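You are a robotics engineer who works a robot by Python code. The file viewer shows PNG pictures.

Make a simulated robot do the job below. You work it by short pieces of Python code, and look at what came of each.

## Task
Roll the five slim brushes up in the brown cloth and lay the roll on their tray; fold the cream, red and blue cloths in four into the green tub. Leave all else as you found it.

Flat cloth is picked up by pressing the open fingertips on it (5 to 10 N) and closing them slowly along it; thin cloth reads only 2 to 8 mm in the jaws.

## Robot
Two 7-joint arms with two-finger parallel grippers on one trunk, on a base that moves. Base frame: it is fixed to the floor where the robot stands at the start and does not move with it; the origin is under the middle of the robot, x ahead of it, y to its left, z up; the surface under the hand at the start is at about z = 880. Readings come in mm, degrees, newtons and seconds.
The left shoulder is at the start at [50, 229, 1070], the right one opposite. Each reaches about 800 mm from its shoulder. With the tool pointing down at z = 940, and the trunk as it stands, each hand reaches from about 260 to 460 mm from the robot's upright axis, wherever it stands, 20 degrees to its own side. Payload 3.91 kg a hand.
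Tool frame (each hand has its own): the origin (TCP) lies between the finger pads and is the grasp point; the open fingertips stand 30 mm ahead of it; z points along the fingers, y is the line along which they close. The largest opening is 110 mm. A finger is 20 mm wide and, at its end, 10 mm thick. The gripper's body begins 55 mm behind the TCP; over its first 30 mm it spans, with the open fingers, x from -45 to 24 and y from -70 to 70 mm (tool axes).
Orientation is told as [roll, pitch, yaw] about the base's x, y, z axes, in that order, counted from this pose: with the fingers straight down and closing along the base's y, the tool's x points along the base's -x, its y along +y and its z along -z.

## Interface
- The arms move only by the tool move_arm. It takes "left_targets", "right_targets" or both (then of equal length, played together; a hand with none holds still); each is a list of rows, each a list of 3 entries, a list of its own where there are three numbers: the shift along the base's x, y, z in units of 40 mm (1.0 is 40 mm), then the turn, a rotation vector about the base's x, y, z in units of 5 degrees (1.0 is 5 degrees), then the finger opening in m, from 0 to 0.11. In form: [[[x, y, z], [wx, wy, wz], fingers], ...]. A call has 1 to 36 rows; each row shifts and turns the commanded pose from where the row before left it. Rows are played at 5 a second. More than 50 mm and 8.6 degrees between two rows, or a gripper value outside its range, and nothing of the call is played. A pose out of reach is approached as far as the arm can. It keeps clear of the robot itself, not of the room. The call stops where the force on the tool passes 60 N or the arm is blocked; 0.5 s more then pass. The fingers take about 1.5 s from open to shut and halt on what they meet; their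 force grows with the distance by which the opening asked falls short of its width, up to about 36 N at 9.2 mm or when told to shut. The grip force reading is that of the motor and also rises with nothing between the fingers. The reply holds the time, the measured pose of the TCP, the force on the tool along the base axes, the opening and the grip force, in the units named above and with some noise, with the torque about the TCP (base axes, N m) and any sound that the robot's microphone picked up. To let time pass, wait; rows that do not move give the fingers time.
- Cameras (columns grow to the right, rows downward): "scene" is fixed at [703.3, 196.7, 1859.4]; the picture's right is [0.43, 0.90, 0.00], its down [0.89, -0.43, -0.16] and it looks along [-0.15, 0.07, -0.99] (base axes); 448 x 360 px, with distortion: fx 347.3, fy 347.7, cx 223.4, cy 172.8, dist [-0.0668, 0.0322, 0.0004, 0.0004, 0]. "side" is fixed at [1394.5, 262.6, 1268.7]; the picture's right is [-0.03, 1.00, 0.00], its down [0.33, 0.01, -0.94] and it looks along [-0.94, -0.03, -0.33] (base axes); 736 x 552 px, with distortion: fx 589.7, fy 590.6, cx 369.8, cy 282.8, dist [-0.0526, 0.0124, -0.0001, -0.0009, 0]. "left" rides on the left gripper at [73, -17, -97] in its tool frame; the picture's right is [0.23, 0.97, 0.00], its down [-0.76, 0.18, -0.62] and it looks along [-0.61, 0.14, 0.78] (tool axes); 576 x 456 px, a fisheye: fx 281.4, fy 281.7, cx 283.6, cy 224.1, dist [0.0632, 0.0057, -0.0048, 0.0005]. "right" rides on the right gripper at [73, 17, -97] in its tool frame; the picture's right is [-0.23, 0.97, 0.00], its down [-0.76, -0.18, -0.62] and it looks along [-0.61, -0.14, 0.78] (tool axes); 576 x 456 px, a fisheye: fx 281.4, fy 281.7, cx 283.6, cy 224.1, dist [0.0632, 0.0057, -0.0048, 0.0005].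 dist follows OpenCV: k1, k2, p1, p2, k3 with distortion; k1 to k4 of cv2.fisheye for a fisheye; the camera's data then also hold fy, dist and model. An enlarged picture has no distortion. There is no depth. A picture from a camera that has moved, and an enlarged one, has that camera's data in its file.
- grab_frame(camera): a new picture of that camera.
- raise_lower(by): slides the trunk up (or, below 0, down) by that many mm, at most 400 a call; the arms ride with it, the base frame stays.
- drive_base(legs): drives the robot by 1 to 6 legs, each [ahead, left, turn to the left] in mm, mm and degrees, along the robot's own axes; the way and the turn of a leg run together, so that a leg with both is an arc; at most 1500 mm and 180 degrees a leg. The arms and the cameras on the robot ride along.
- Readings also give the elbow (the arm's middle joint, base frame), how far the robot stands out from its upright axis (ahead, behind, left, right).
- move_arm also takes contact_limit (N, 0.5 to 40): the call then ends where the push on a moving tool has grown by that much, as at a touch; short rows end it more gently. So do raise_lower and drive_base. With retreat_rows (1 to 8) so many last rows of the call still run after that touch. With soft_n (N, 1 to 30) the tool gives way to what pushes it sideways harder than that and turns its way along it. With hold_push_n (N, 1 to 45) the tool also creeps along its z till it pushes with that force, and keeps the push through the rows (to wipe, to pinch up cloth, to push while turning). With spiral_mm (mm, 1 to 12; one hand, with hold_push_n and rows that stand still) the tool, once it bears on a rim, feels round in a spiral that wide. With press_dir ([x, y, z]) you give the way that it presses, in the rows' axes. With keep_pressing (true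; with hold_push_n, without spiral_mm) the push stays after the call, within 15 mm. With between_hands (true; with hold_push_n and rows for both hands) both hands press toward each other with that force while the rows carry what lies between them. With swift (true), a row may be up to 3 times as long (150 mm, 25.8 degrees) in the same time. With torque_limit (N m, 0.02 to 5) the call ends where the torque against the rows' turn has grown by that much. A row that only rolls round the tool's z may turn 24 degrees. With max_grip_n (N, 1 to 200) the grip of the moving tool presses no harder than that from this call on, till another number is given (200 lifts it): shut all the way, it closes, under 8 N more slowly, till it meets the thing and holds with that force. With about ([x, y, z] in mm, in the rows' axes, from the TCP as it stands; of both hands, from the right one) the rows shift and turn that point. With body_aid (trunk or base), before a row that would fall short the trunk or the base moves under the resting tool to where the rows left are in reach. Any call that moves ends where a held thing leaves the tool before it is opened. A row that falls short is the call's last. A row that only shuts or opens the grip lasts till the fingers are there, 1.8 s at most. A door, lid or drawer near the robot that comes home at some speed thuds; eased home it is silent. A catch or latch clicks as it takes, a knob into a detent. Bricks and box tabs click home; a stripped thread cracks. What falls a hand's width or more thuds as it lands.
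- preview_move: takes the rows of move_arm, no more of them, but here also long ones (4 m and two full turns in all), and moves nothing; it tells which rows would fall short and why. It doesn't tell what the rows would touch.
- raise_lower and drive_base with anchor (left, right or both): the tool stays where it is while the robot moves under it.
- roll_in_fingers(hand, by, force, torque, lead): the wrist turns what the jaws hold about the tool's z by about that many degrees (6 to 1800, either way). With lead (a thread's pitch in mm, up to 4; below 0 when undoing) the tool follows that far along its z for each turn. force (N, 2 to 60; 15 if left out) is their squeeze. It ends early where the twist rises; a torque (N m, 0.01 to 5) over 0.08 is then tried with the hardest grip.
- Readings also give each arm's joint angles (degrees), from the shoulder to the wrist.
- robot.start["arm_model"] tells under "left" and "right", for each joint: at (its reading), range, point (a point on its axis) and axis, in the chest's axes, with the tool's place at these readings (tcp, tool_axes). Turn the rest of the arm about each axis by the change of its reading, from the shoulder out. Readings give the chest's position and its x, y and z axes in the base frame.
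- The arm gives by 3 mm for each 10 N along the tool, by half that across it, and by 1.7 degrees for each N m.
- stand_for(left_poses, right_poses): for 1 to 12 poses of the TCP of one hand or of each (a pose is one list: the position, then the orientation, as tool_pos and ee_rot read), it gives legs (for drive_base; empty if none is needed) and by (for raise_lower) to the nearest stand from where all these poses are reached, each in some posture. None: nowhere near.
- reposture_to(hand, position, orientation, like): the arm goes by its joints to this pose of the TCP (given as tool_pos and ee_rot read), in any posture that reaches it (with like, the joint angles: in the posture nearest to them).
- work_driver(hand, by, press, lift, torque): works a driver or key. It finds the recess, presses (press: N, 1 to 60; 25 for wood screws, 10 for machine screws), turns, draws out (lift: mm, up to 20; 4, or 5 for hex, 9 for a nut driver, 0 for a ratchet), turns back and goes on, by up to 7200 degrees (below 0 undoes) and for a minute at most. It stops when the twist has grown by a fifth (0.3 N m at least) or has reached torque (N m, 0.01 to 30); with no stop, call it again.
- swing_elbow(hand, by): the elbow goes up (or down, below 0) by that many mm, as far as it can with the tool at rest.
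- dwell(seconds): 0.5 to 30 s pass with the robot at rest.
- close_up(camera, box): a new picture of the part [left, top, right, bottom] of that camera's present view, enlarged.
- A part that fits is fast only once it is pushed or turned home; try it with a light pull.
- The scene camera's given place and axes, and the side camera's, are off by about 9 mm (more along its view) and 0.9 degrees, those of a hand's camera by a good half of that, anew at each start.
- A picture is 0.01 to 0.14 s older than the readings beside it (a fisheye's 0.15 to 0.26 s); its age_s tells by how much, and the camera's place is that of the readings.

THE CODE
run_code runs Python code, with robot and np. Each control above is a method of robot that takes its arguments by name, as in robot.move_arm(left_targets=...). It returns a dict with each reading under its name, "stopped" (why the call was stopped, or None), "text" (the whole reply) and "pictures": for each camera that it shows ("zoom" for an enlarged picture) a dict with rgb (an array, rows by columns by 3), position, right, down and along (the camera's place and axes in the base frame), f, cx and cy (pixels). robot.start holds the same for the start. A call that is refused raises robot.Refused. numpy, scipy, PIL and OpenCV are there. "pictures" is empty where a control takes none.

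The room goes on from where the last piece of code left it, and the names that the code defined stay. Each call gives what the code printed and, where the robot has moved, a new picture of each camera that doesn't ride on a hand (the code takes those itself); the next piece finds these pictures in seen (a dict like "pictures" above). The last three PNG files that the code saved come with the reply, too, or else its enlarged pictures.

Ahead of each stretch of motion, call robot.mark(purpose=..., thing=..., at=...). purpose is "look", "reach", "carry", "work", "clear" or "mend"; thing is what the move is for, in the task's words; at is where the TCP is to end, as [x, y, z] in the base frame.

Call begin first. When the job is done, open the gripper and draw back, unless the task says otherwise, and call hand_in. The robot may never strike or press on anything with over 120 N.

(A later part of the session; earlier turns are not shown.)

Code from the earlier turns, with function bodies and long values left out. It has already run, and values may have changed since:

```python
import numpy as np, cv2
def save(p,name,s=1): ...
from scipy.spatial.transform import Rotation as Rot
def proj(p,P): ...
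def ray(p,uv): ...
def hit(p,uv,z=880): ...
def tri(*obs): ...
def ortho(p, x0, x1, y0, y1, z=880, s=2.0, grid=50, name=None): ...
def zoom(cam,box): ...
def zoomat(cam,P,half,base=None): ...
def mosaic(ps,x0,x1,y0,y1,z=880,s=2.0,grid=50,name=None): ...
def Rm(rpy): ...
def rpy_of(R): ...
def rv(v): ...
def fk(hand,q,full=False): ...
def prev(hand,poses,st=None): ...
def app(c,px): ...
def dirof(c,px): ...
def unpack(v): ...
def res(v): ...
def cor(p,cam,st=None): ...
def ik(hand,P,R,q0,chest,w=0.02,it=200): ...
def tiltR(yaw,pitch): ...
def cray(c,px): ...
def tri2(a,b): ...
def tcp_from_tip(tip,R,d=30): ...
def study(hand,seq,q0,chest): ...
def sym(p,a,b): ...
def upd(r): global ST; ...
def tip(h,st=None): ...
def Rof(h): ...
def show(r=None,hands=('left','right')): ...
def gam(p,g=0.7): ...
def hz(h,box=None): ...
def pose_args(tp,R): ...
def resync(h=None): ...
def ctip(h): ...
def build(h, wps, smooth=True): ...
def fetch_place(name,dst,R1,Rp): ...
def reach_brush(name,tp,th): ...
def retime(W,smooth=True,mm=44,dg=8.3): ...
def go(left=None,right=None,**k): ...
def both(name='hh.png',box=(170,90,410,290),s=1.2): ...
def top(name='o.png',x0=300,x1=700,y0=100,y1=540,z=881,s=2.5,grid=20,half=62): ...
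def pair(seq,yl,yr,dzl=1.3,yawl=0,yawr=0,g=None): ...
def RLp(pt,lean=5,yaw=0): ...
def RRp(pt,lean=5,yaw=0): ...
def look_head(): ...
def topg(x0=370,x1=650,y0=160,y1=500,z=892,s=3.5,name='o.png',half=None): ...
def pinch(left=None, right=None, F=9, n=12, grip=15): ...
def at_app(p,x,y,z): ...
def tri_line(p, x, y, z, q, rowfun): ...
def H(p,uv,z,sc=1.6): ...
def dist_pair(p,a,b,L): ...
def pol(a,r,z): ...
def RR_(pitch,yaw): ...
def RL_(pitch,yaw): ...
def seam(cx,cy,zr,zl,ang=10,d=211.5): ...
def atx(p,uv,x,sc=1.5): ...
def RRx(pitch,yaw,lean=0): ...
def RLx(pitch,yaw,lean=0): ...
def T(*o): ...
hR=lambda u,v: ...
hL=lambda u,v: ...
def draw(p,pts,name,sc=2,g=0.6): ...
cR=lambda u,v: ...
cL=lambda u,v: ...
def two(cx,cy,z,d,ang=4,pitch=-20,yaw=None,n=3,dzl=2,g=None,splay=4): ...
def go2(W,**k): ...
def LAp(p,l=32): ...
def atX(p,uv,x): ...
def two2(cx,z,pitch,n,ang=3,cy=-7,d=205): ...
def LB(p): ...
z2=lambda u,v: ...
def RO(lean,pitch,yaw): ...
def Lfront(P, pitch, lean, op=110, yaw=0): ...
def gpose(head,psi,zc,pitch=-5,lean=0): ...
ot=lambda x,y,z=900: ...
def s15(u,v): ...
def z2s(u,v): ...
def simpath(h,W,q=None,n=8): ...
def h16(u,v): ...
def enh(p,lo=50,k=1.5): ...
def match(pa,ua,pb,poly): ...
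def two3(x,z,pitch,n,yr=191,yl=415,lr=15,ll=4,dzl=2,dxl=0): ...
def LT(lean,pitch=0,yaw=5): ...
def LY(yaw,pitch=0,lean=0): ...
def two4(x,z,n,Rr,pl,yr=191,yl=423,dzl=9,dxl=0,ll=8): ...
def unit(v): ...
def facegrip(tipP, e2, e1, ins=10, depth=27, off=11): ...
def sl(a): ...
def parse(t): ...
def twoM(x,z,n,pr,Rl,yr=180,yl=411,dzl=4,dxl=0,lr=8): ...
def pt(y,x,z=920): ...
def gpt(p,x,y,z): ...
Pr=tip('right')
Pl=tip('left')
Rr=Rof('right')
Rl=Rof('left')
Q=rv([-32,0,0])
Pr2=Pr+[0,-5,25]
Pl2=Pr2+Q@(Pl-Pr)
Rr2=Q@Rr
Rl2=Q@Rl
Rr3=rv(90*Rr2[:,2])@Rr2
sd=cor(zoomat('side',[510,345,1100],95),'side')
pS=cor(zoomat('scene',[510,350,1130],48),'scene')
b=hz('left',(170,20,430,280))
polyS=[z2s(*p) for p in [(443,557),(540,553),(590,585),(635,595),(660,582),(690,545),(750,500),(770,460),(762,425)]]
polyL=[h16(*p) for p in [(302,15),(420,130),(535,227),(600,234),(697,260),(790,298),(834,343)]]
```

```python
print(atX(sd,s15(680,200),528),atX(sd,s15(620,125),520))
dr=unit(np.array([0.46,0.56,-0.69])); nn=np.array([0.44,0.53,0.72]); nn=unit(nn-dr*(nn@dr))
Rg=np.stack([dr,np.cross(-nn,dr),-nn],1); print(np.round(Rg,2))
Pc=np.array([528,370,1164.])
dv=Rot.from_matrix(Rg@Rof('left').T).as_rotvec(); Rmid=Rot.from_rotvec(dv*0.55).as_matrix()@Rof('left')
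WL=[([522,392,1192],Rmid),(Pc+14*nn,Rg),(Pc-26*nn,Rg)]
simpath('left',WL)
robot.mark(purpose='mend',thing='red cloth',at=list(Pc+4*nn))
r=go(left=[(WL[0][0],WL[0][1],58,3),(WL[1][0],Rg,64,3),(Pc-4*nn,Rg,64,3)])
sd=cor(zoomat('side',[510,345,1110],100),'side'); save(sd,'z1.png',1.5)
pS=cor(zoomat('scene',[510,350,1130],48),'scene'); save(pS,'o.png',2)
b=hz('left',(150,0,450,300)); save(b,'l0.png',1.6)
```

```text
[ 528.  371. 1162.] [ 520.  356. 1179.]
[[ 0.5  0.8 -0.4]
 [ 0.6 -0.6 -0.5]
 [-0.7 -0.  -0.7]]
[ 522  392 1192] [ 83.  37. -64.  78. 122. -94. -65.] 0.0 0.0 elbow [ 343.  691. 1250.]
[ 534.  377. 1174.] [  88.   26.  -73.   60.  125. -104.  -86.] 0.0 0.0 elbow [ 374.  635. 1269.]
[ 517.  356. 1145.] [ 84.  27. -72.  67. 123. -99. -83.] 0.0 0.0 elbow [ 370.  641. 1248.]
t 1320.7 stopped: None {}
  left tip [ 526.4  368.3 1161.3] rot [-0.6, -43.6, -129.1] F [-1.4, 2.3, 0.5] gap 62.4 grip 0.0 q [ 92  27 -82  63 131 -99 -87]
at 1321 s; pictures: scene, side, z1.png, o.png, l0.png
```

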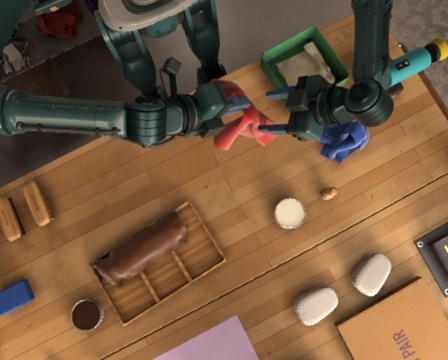

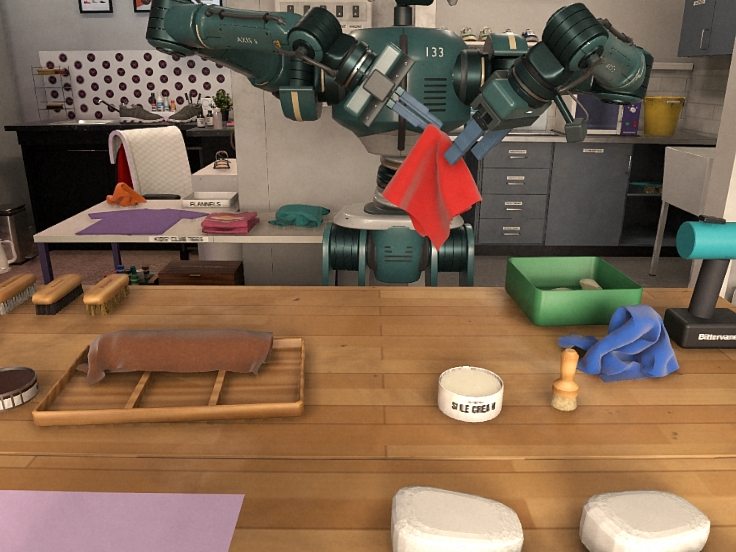

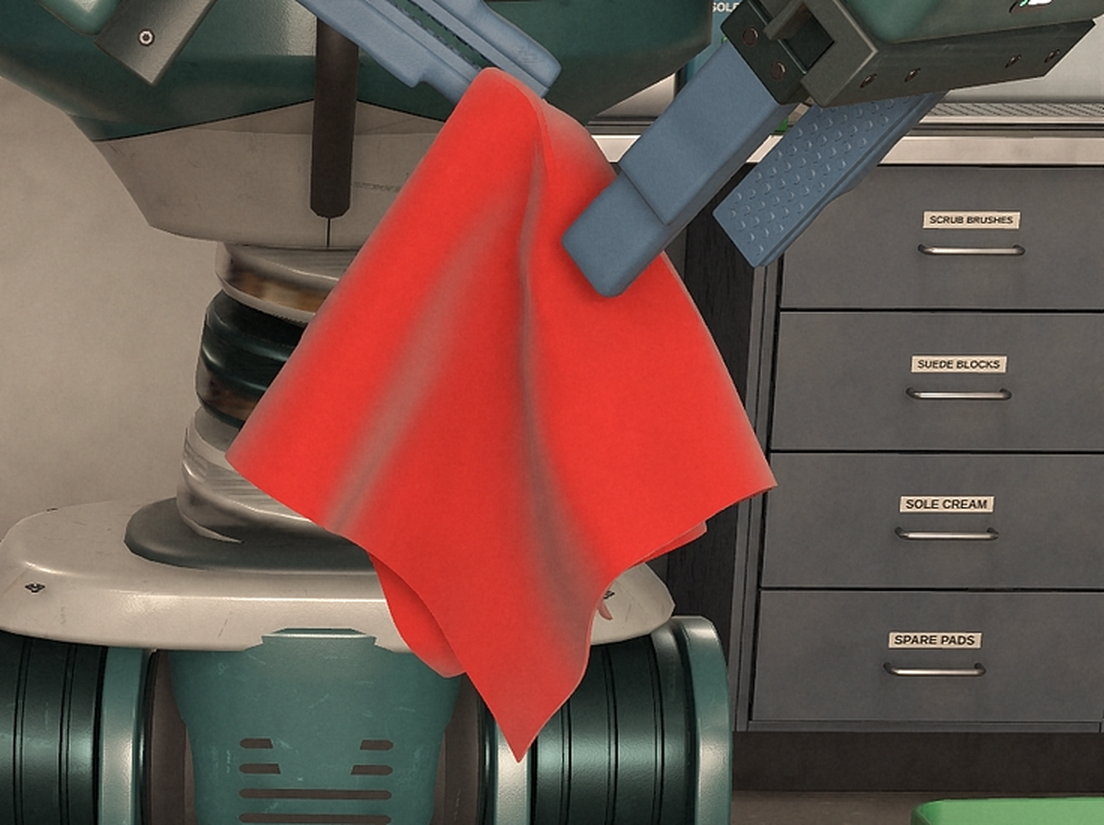

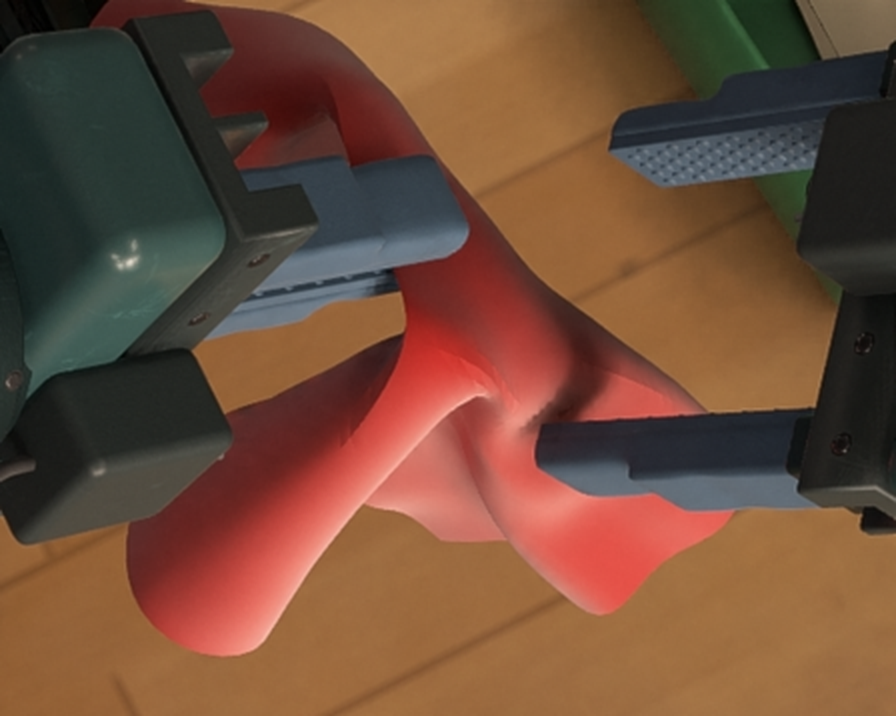

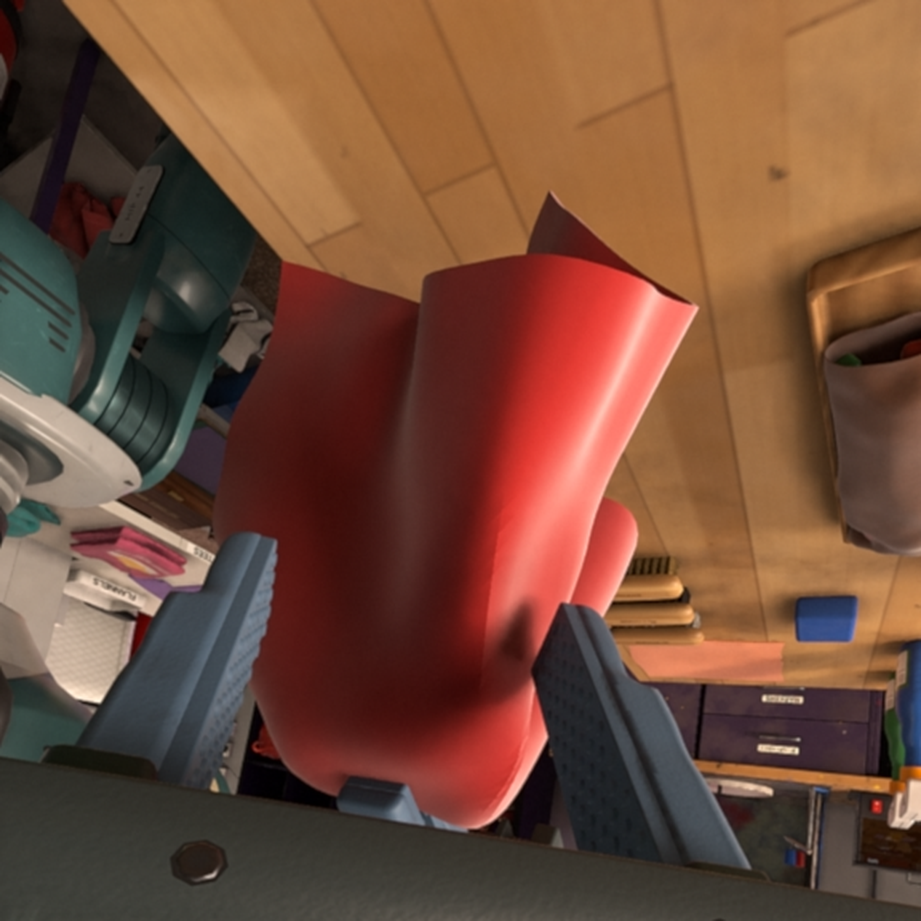

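```python
Pt=tip('left'); Rt=Rof('left')
def tl(P): return np.round(Rt.T@(np.array(P)-Pt),1)
E=[T((sd,s15(518,762)),(b,h16(551,192)))[0]]
polyS=[z2s(*p) for p in [(443,540),(505,540),(550,580),(590,610),(607,613),(640,585),(655,565),(700,535),(732,512)]]
polyL=[h16(*p) for p in [(551,192),(590,230),(640,272),(697,305),(660,287),(610,264),(550,253),(480,261),(424,276)]]
for uv in [(550,718),(580,680),(590,630),(598,598),(620,572),(660,548),(700,520),(740,497),(777,485)]:
    print(uv,match(sd,s15(*uv),pS,polyS)[:2],match(sd,s15(*uv),b,polyL))
for uv in [(697,305),(660,287),(610,264),(550,253)]:
    m=match(b,h16(*uv),pS,polyS); print('L',uv,m[:2],tl(m[0]))
polyF=[z2s(*p) for p in [(600,368),(615,372),(650,385),(675,398)]]
for uv in [(502,515),(495,570),(490,620)]:
    m=match(b,h16(*uv),pS,polyF); print('facet',uv,m[:2],tl(m[0]))
print('clamp',tl(tip('right')),'corner',E[0],tl(E[0]))
```

```text
(550, 718) (array([ 534.8,  343.5, 1034.1]), 0.0) (array([ 538.3,  343.1, 1035.2]), 0.1, array([565., 206.]))
(580, 680) (array([ 546.1,  350.1, 1048. ]), 0.1) (array([ 544.1,  350.3, 1047.5]), 0.0, array([573., 214.]))
(590, 630) (array([ 559.2,  350.8, 1065.2]), 0.0) (array([ 541.4,  352.6, 1060.8]), 0.0, array([554., 254.]))
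(598, 598) (array([ 566.5,  351.6, 1075.7]), 0.1) (array([ 566.5,  351.7, 1075.7]), 0.0, array([652., 279.]))
(620, 572) (array([ 574.9,  356.1, 1084.6]), 0.0) (array([ 570.2,  356.6, 1083.6]), 0.0, array([663., 288.]))
(660, 548) (array([ 572.3,  366.3, 1090.5]), 0.0) (array([ 569.4,  366.8, 1089.7]), 0.1, array([648., 277.]))
(700, 520) (array([ 570.4,  376.5, 1097.5]), 0.0) (array([ 570.3,  376.4, 1097.5]), 0.0, array([640., 272.]))
(740, 497) (array([ 569.5,  386.4, 1103.4]), 0.0) (array([ 562.2,  387.5, 1101.9]), 0.0, array([580., 258.]))
(777, 485) (array([ 569.6,  392.1, 1105.9]), 3.6) (array([ 566.6,  396.2, 1106.1]), 0.0, array([590., 230.]))
L (697, 305) (array([ 576.6,  354.5, 1088.4]), 0.8) [65.4 48.1 37.9]
L (660, 287) (array([ 568.5,  351.7, 1078.4]), 0.0) [67.  43.7 50.2]
L (610, 264) (array([ 555.3,  349.2, 1065.4]), 0.1) [68.6 35.2 66.7]
L (550, 253) (array([ 532.5,  335.2, 1040.9]), 0.2) [ 67.2  26.7 102. ]
facet (502, 515) (array([ 548.5,  377.8, 1146.5]), 1.1) [25.6 11.1 -4.1]
facet (495, 570) (array([ 548.2,  374.5, 1156.4]), 0.1) [16.8 12.9 -9.4]
facet (490, 620) (array([ 546.5,  369.6, 1165.2]), 0.0) [  7.2  14.7 -12.4]
clamp [-53.2  -0.    4.7] corner [ 530.   335.7 1019.9] [ 80.8  24.6 118. ]
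at 1321 s; pictures: none, as the robot has not moved
```

```python
Rk=RLx(0,0,49); dk=Rk[:,0]; nk=-Rk[:,2]; Pr=tip('right'); print(dk,nk,Pr)
P1=Pr+24*dk-26*nk; P1[0]=499
dv=Rot.from_matrix(Rk@Rof('left').T).as_rotvec(); Rmid=Rot.from_rotvec(dv*0.45).as_matrix()@Rof('left')
WL=[([528,380,1186],Rmid),(P1+48*nk,Rk),(P1,Rk)]
simpath('left',WL)
robot.mark(purpose='mend',thing='red cloth',at=list(P1+30*nk))
r=go(left=[(WL[0][0],Rmid,85,4),(P1+48*nk,Rk,100,4),(P1,Rk,100,5)])
sd=cor(zoomat('side',[510,345,1110],100),'side'); save(sd,'z1.png',1.5)
pS=cor(zoomat('scene',[500,350,1130],52),'scene'); save(pS,'o.png',2)
b=hz('left',(130,0,470,340)); save(b,'l0.png',1.6)
```

```text
[-0.   0.7 -0.8] [-0.   0.8  0.7] [ 500.   336.  1194.5]
[ 528  380 1186] [ 82.  35. -63.  76. 122. -93. -66.] 0.0 0.0 elbow [ 348.  683. 1241.]
[ 499.  368. 1191.] [ 72.  46. -53. 101. 112. -77. -37.] 0.0 0.0 elbow [ 307.  727. 1208.]
[ 499.  332. 1159.] [ 68.  41. -54. 102. 105. -73. -35.] 0.0 0.0 elbow [ 318.  708. 1187.]
t 1323.9 stopped: None {}
  left tip [ 498.4  332.6 1159.5] rot [0.1, -49.1, -90.3] F [-2.0, 2.1, 0.4] gap 99.5 grip 0.1 q [ 89  47 -82 102 122 -58 -43]
at 1325 s; pictures: scene, side, z1.png, o.png, l0.png
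```

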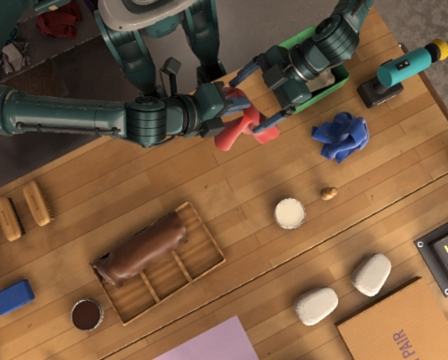

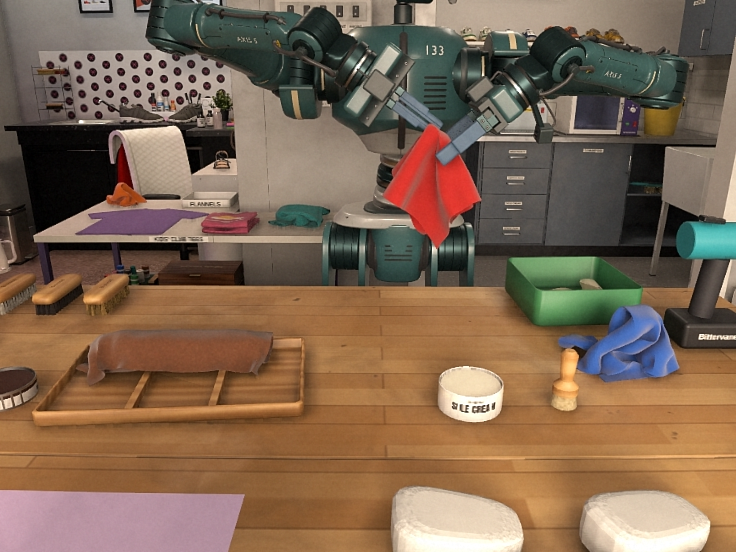

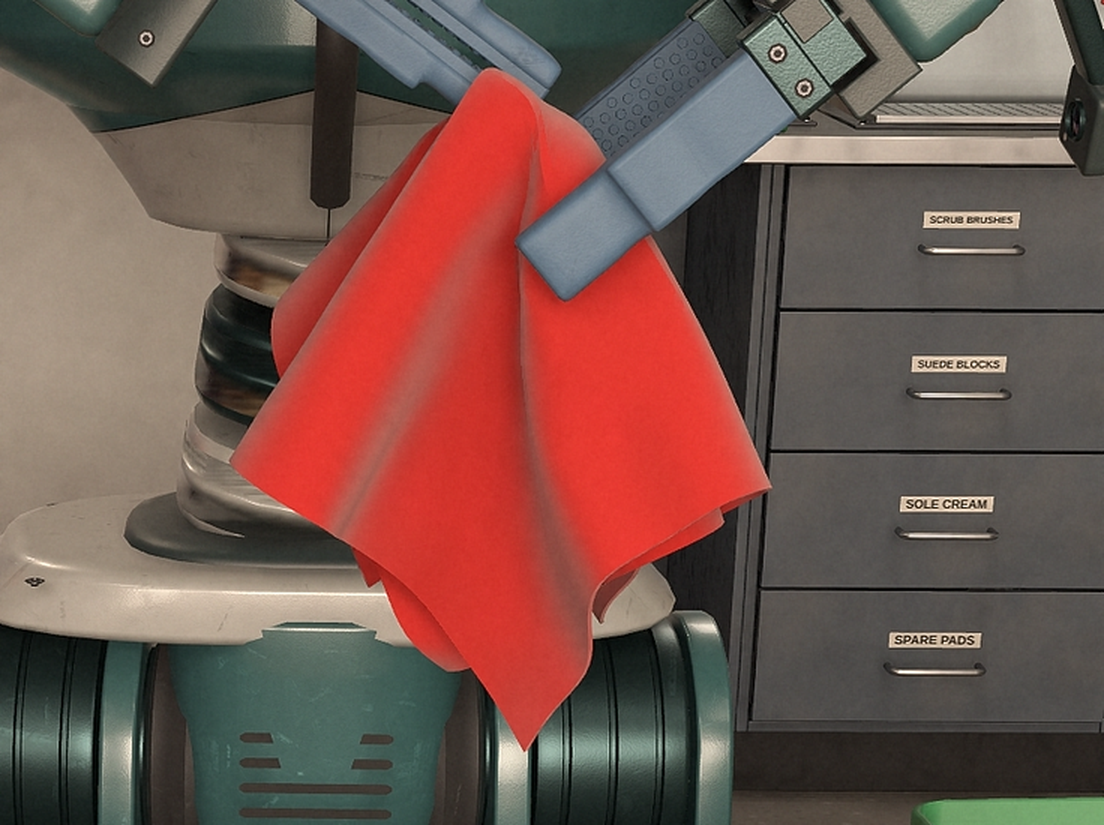

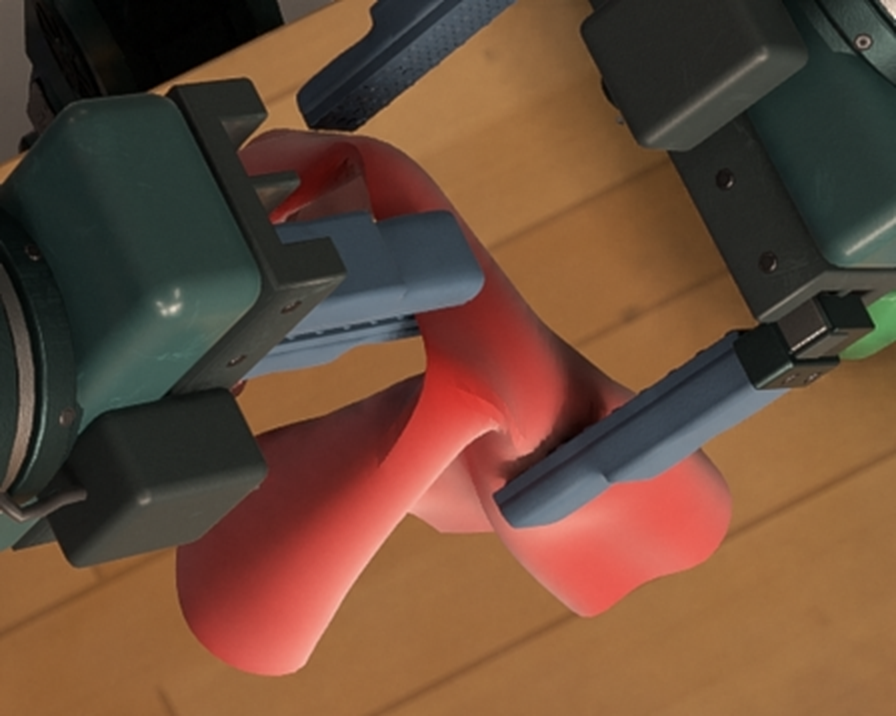

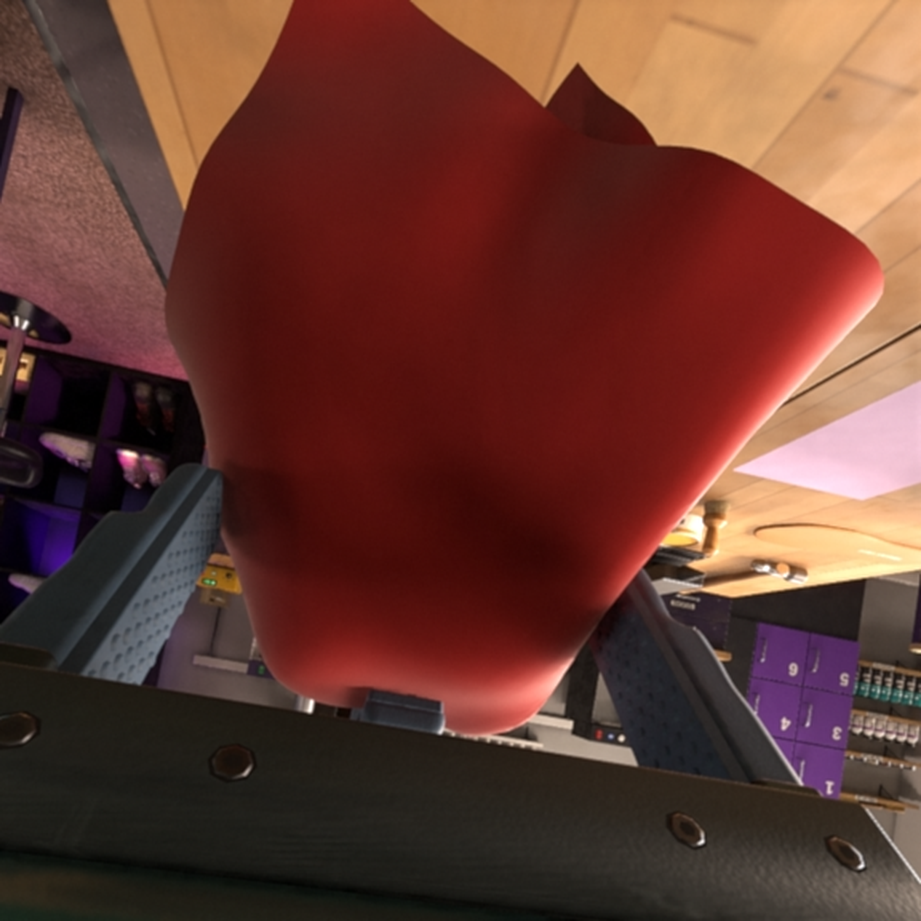

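```python
r=go(left=[(None,None,40,6)],smooth=False)
sd=cor(zoomat('side',[510,345,1110],100),'side'); save(sd,'z1.png',1.5)
pS=cor(zoomat('scene',[500,350,1130],52),'scene'); save(pS,'o.png',2)
b=hz('left',(130,0,470,340)); save(b,'l0.png',1.6)
```

```text
t 1328.2 stopped: None {}
  left tip [ 498.8  332.8 1159.7] rot [0.1, -49.1, -90.3] F [-1.9, 1.9, 0.5] gap 39.8 grip 0.1 q [ 89  47 -82 102 122 -58 -43]
at 1329 s; pictures: scene, side, z1.png, o.png, l0.png
```

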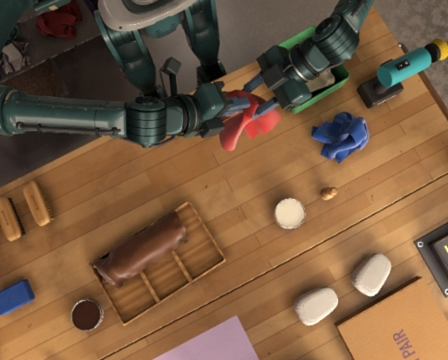

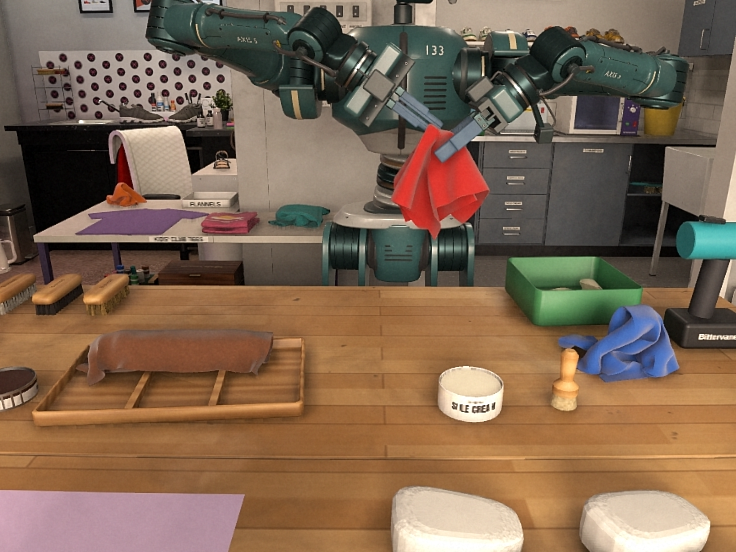

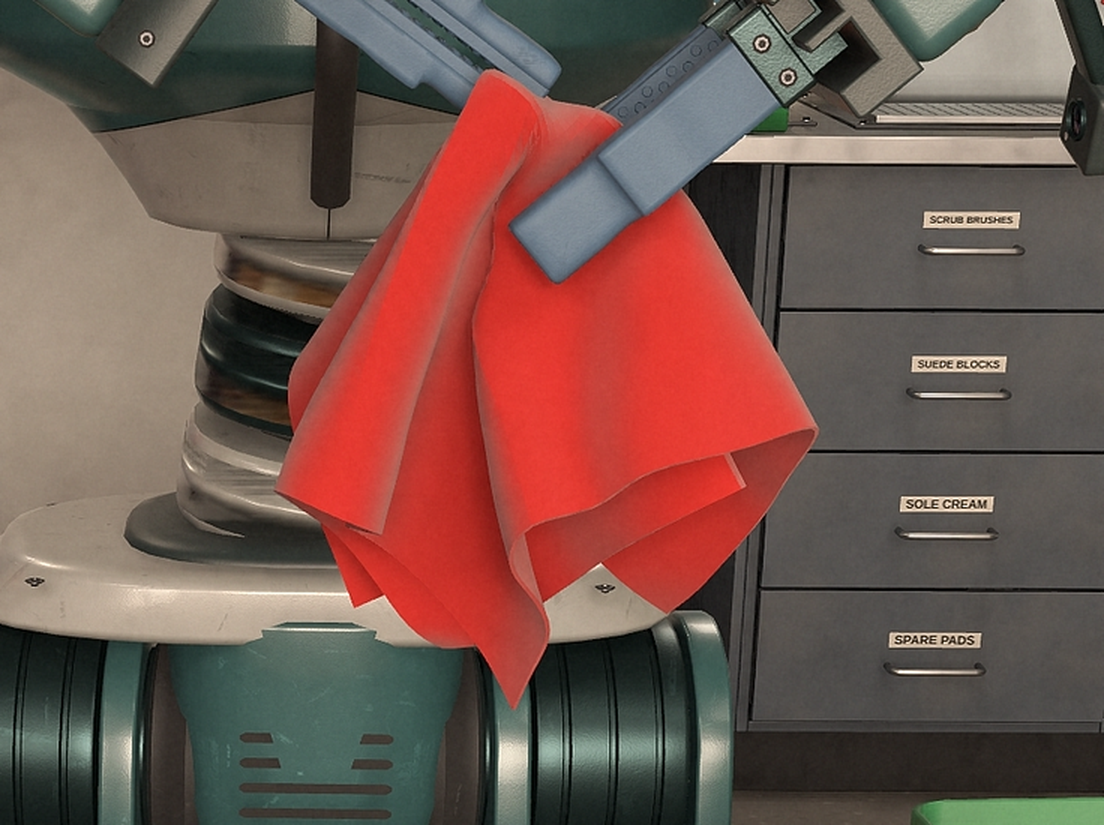

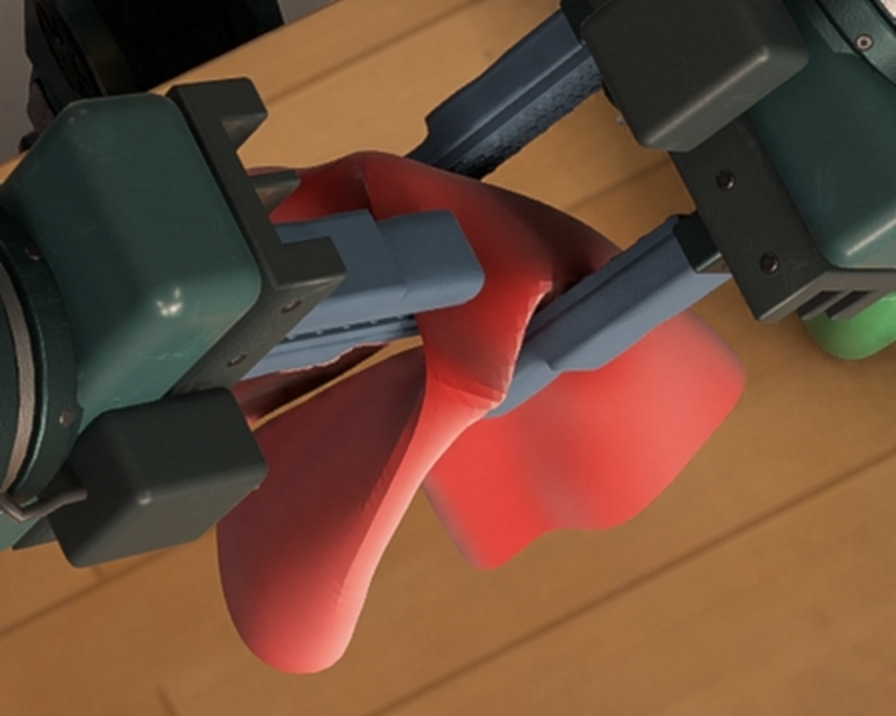

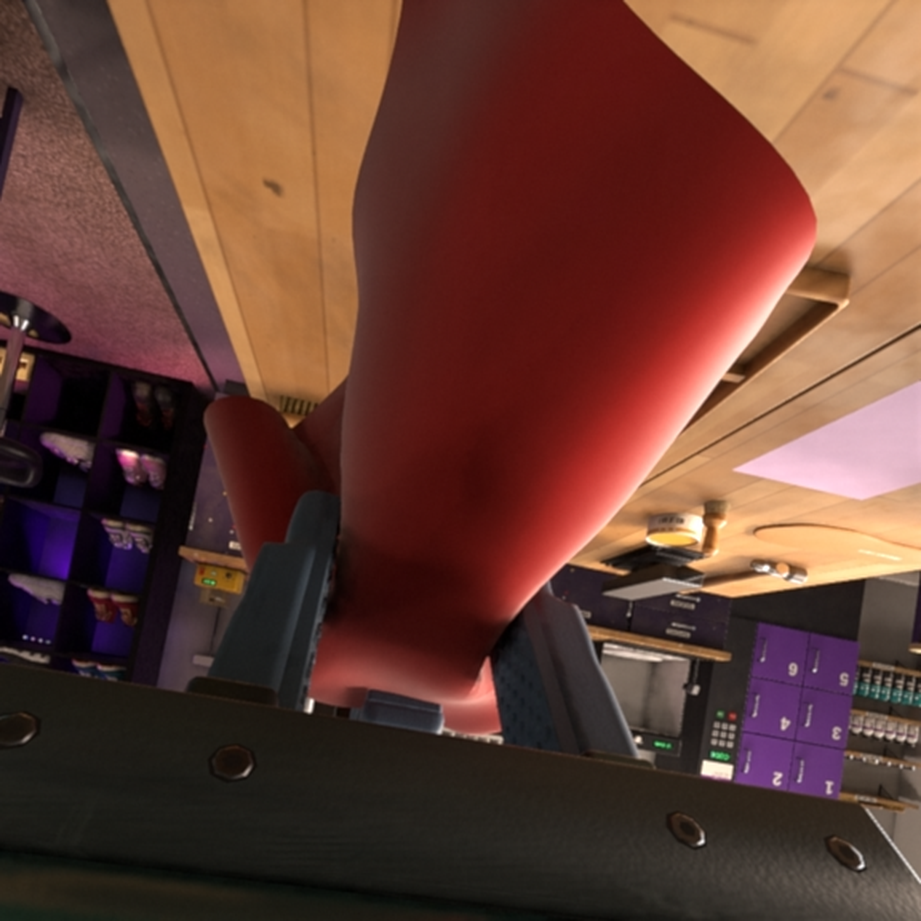

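```python
r=go(left=[(P1+6*dk+6*nk,Rk,24,3),(P1+24*dk+12*nk,Rk,16,5)])
sd=cor(zoomat('side',[510,355,1110],100),'side'); save(sd,'z1.png',1.5)
pS=cor(zoomat('scene',[500,360,1130],52),'scene'); save(pS,'o.png',2)
a,b=both(box=(110,0,470,330))
```

```text
t 1331.4 stopped: None {}
  left tip [ 499.1  356.9 1149.6] rot [-0.5, -49.0, -89.7] F [-1.8, 1.8, 0.1] gap 16.0 grip 0.1 q [ 88  51 -83 102 124 -58 -47]
at 1332 s; pictures: scene, side, z1.png, o.png, hh.png
```

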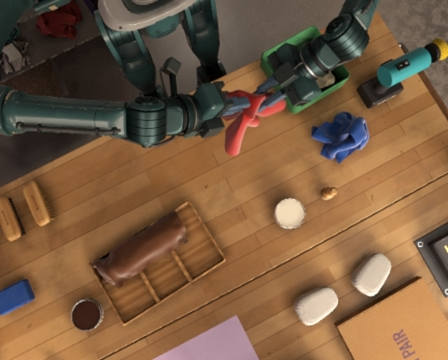

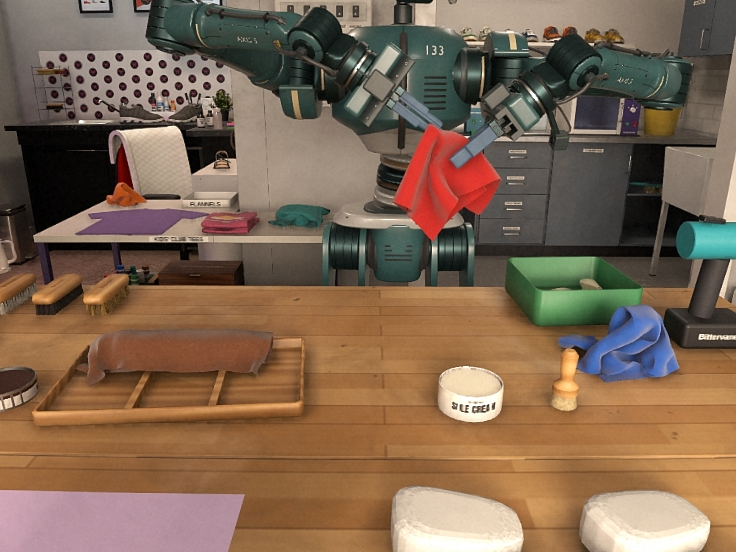

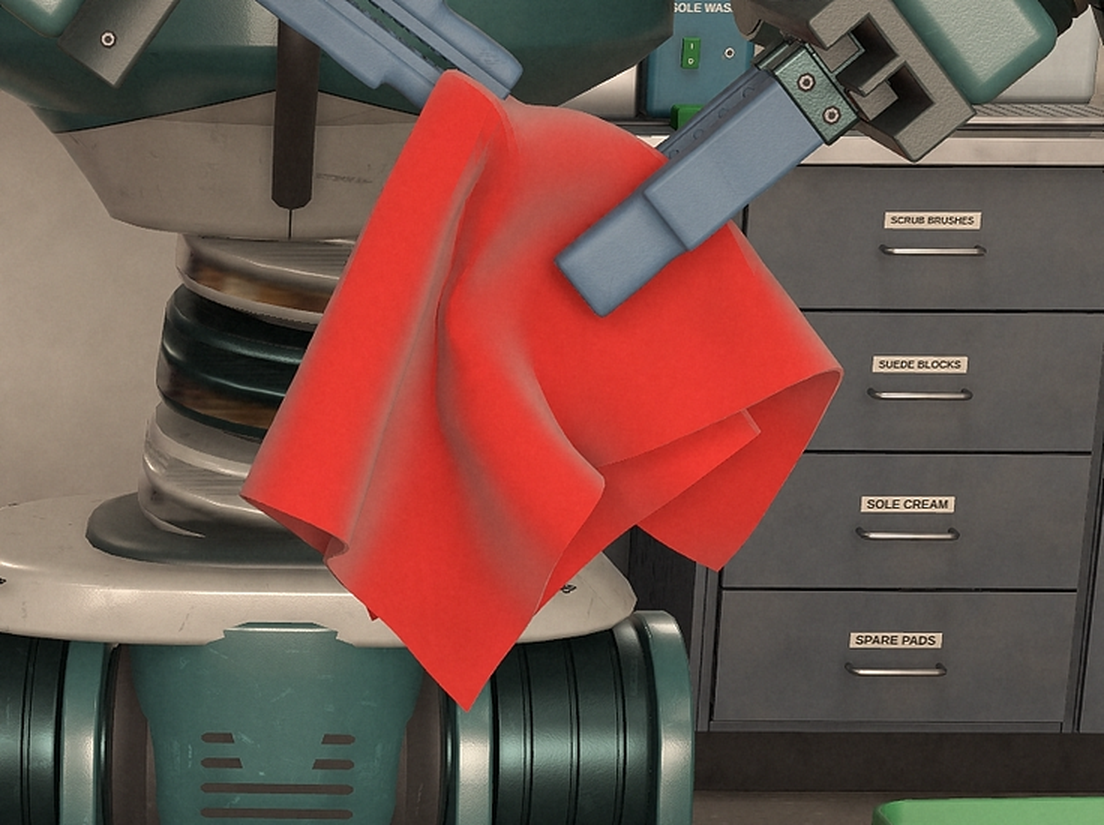

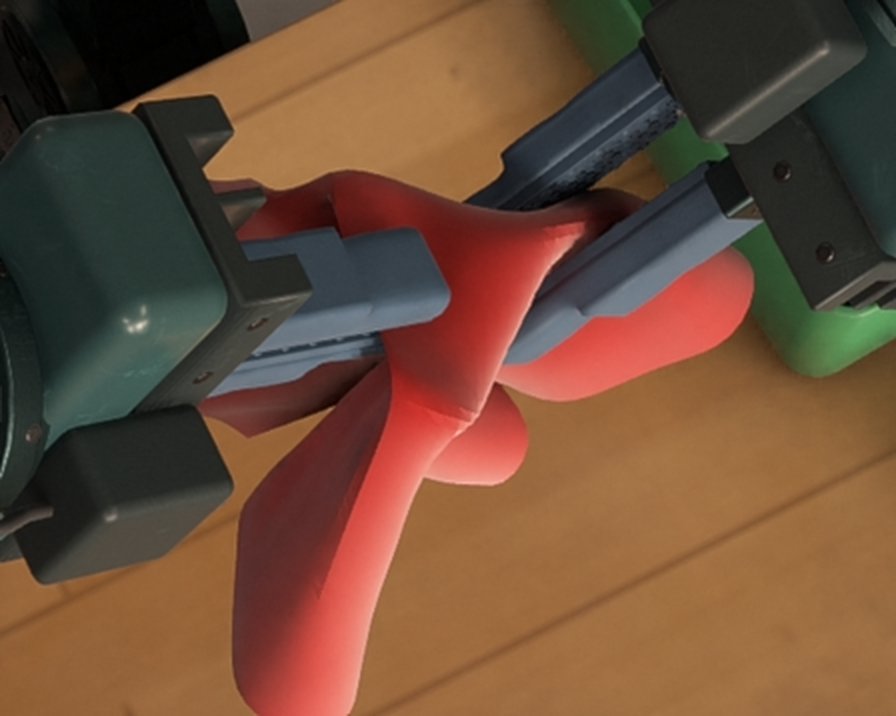

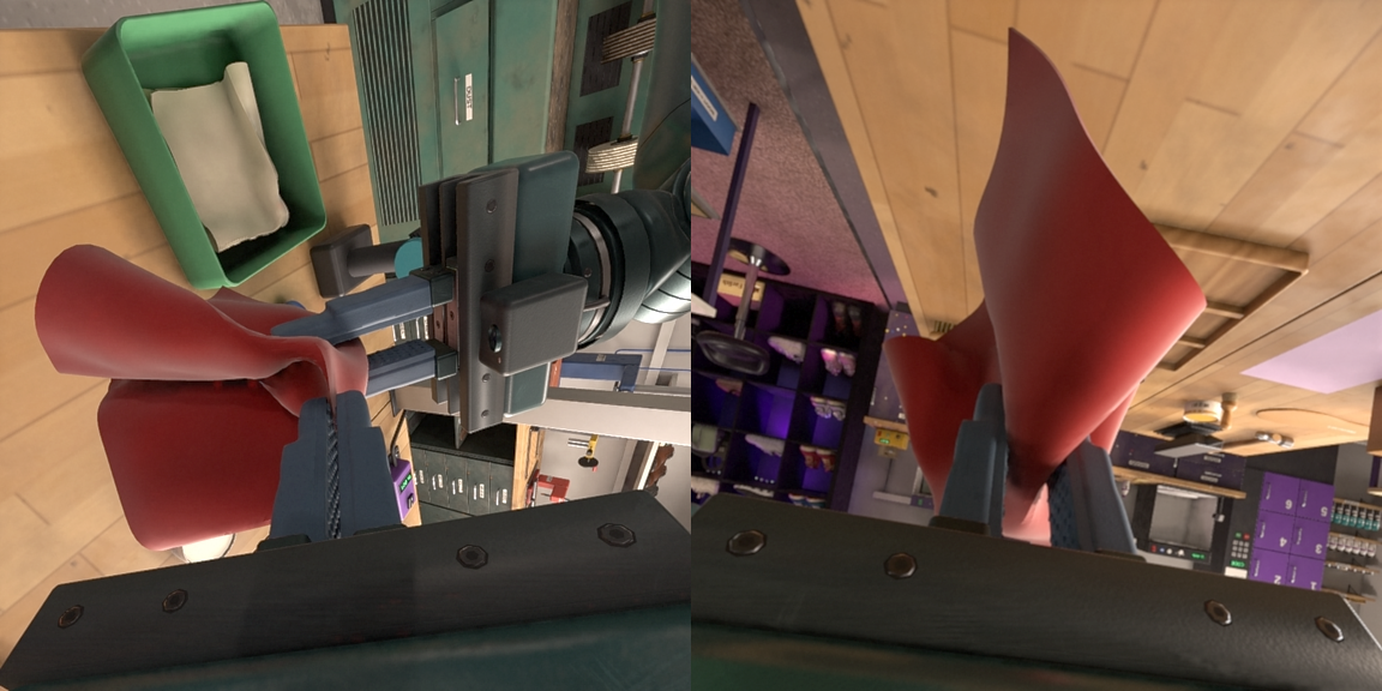

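```python
robot.mark(purpose='mend',thing='red cloth',at=[530,470,1190])
P2=tip('left')
r=go(left=[(P2+4*nk,Rk,50,3),(P2+35*nk+10*dk,Rk,60,3),([520,450,1165],RLx(0,-5,62),56,5)])
robot.dwell(seconds=1.5)
sd=cor(zoomat('side',[510,345,1110],100),'side'); save(sd,'z1.png',1.5)
pS=cor(zoomat('scene',[510,360,1130],52),'scene'); save(pS,'o.png',2)
b=hz('left',(160,60,420,320)); save(b,'l0.png',1.6)
```

```text
t 1335.0 stopped: None {}
  left tip [ 519.6  450.9 1165.4] rot [0.0, -61.9, -95.0] F [-2.2, 2.1, 0.3] gap 56.8 grip 0.1 q [ 80  58 -76  88 143 -72 -74]
at 1337 s; pictures: scene, side, z1.png, o.png, l0.png
```

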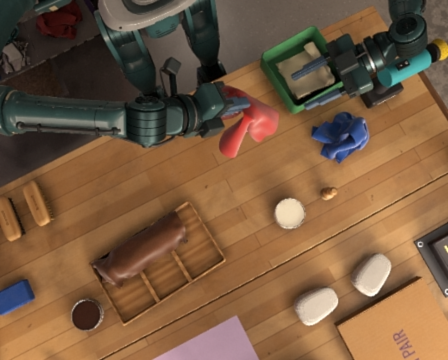

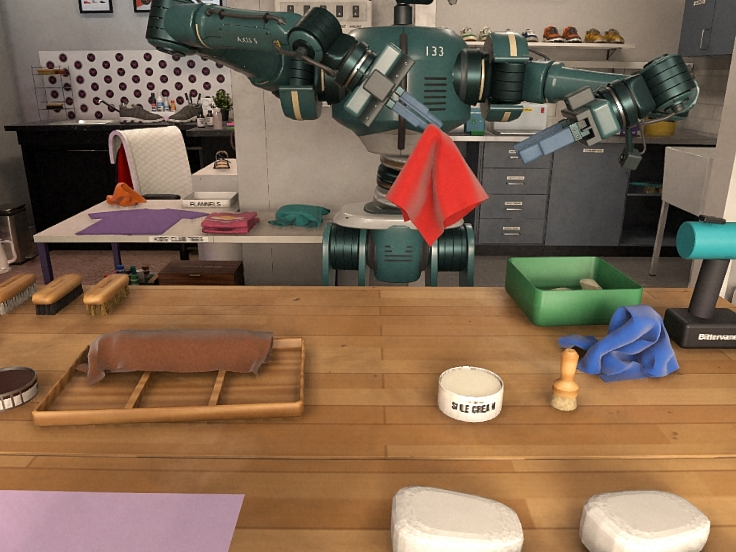

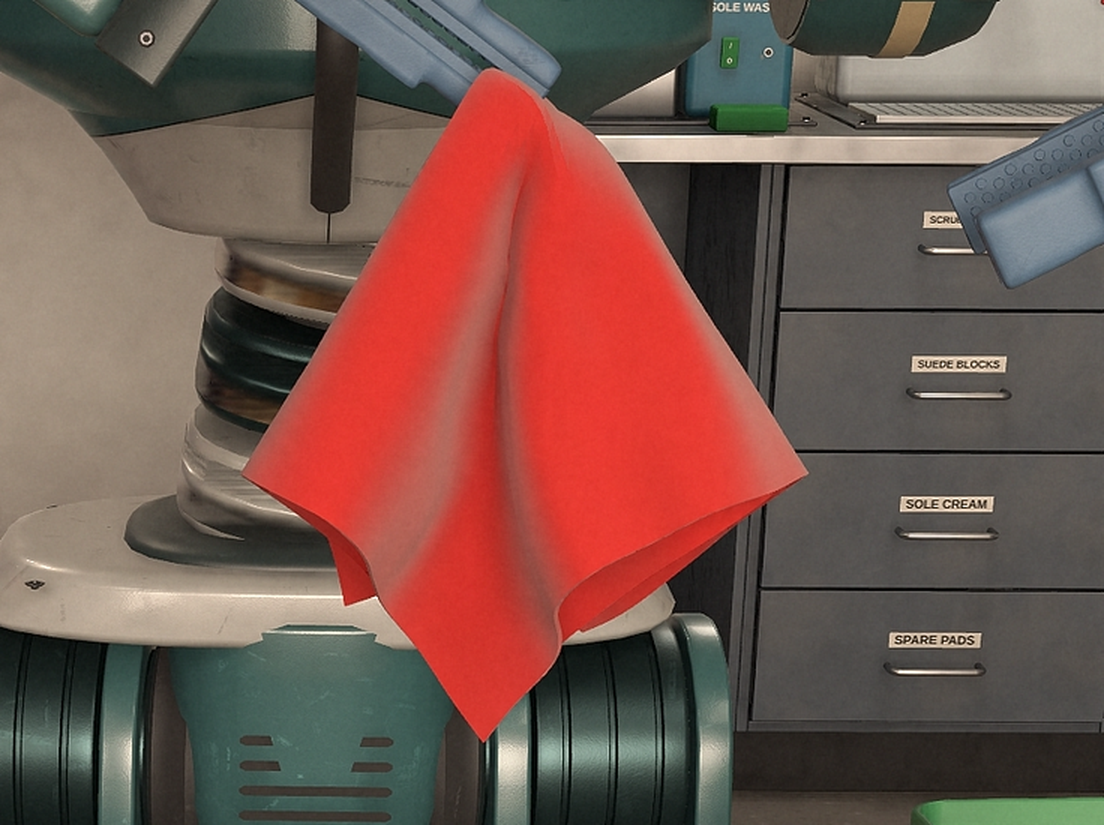

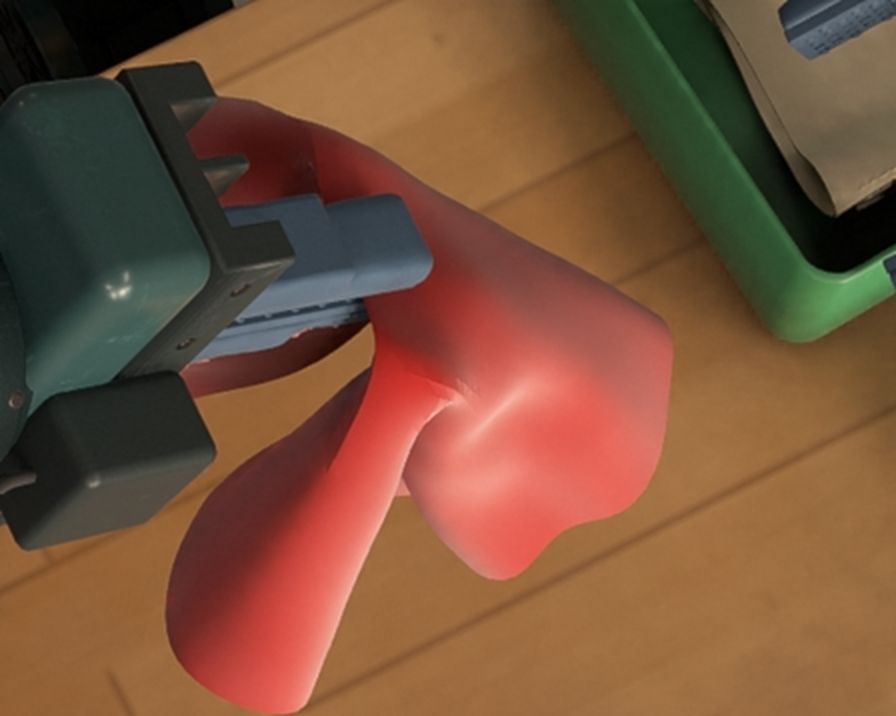

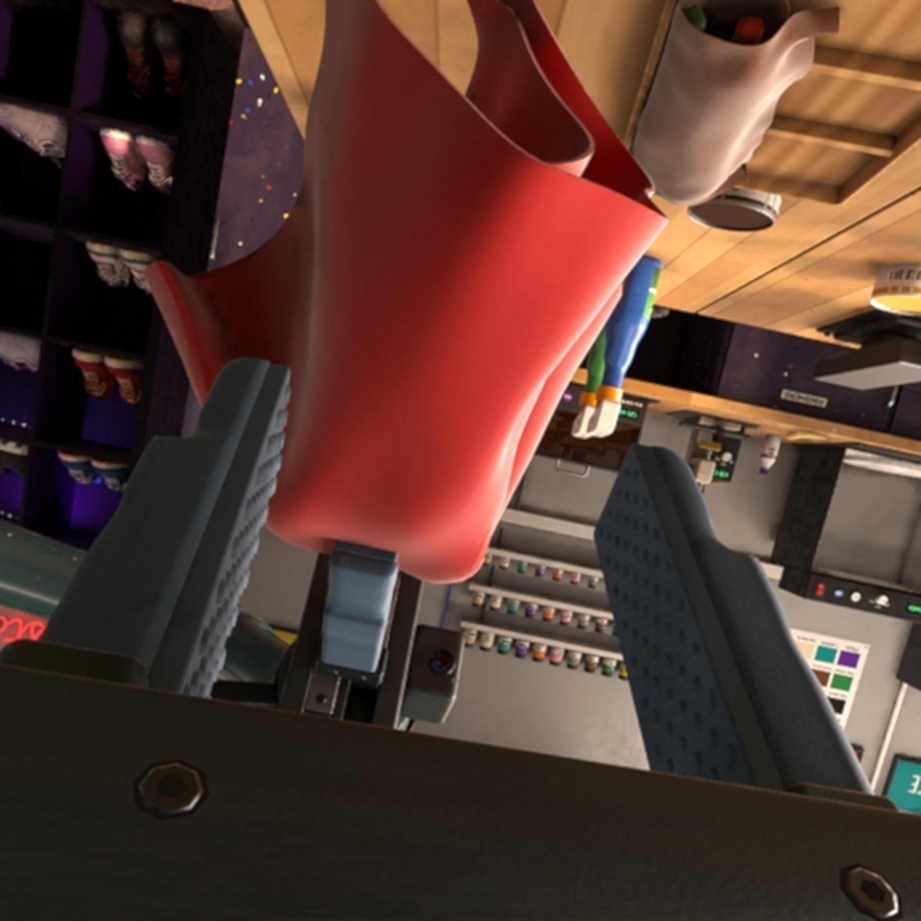

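```python
b=hz('left',(230,0,390,160)); save(b,'l0.png',1.6)
sd=cor(zoomat('side',[530,360,1080],60),'side'); save(sd,'z1.png',1.5)
a=hz('right',(60,0,380,330)); save(a,'r0.png',1.6)
```

```text
at 1337 s; pictures: l0.png, z1.png, r0.png
```

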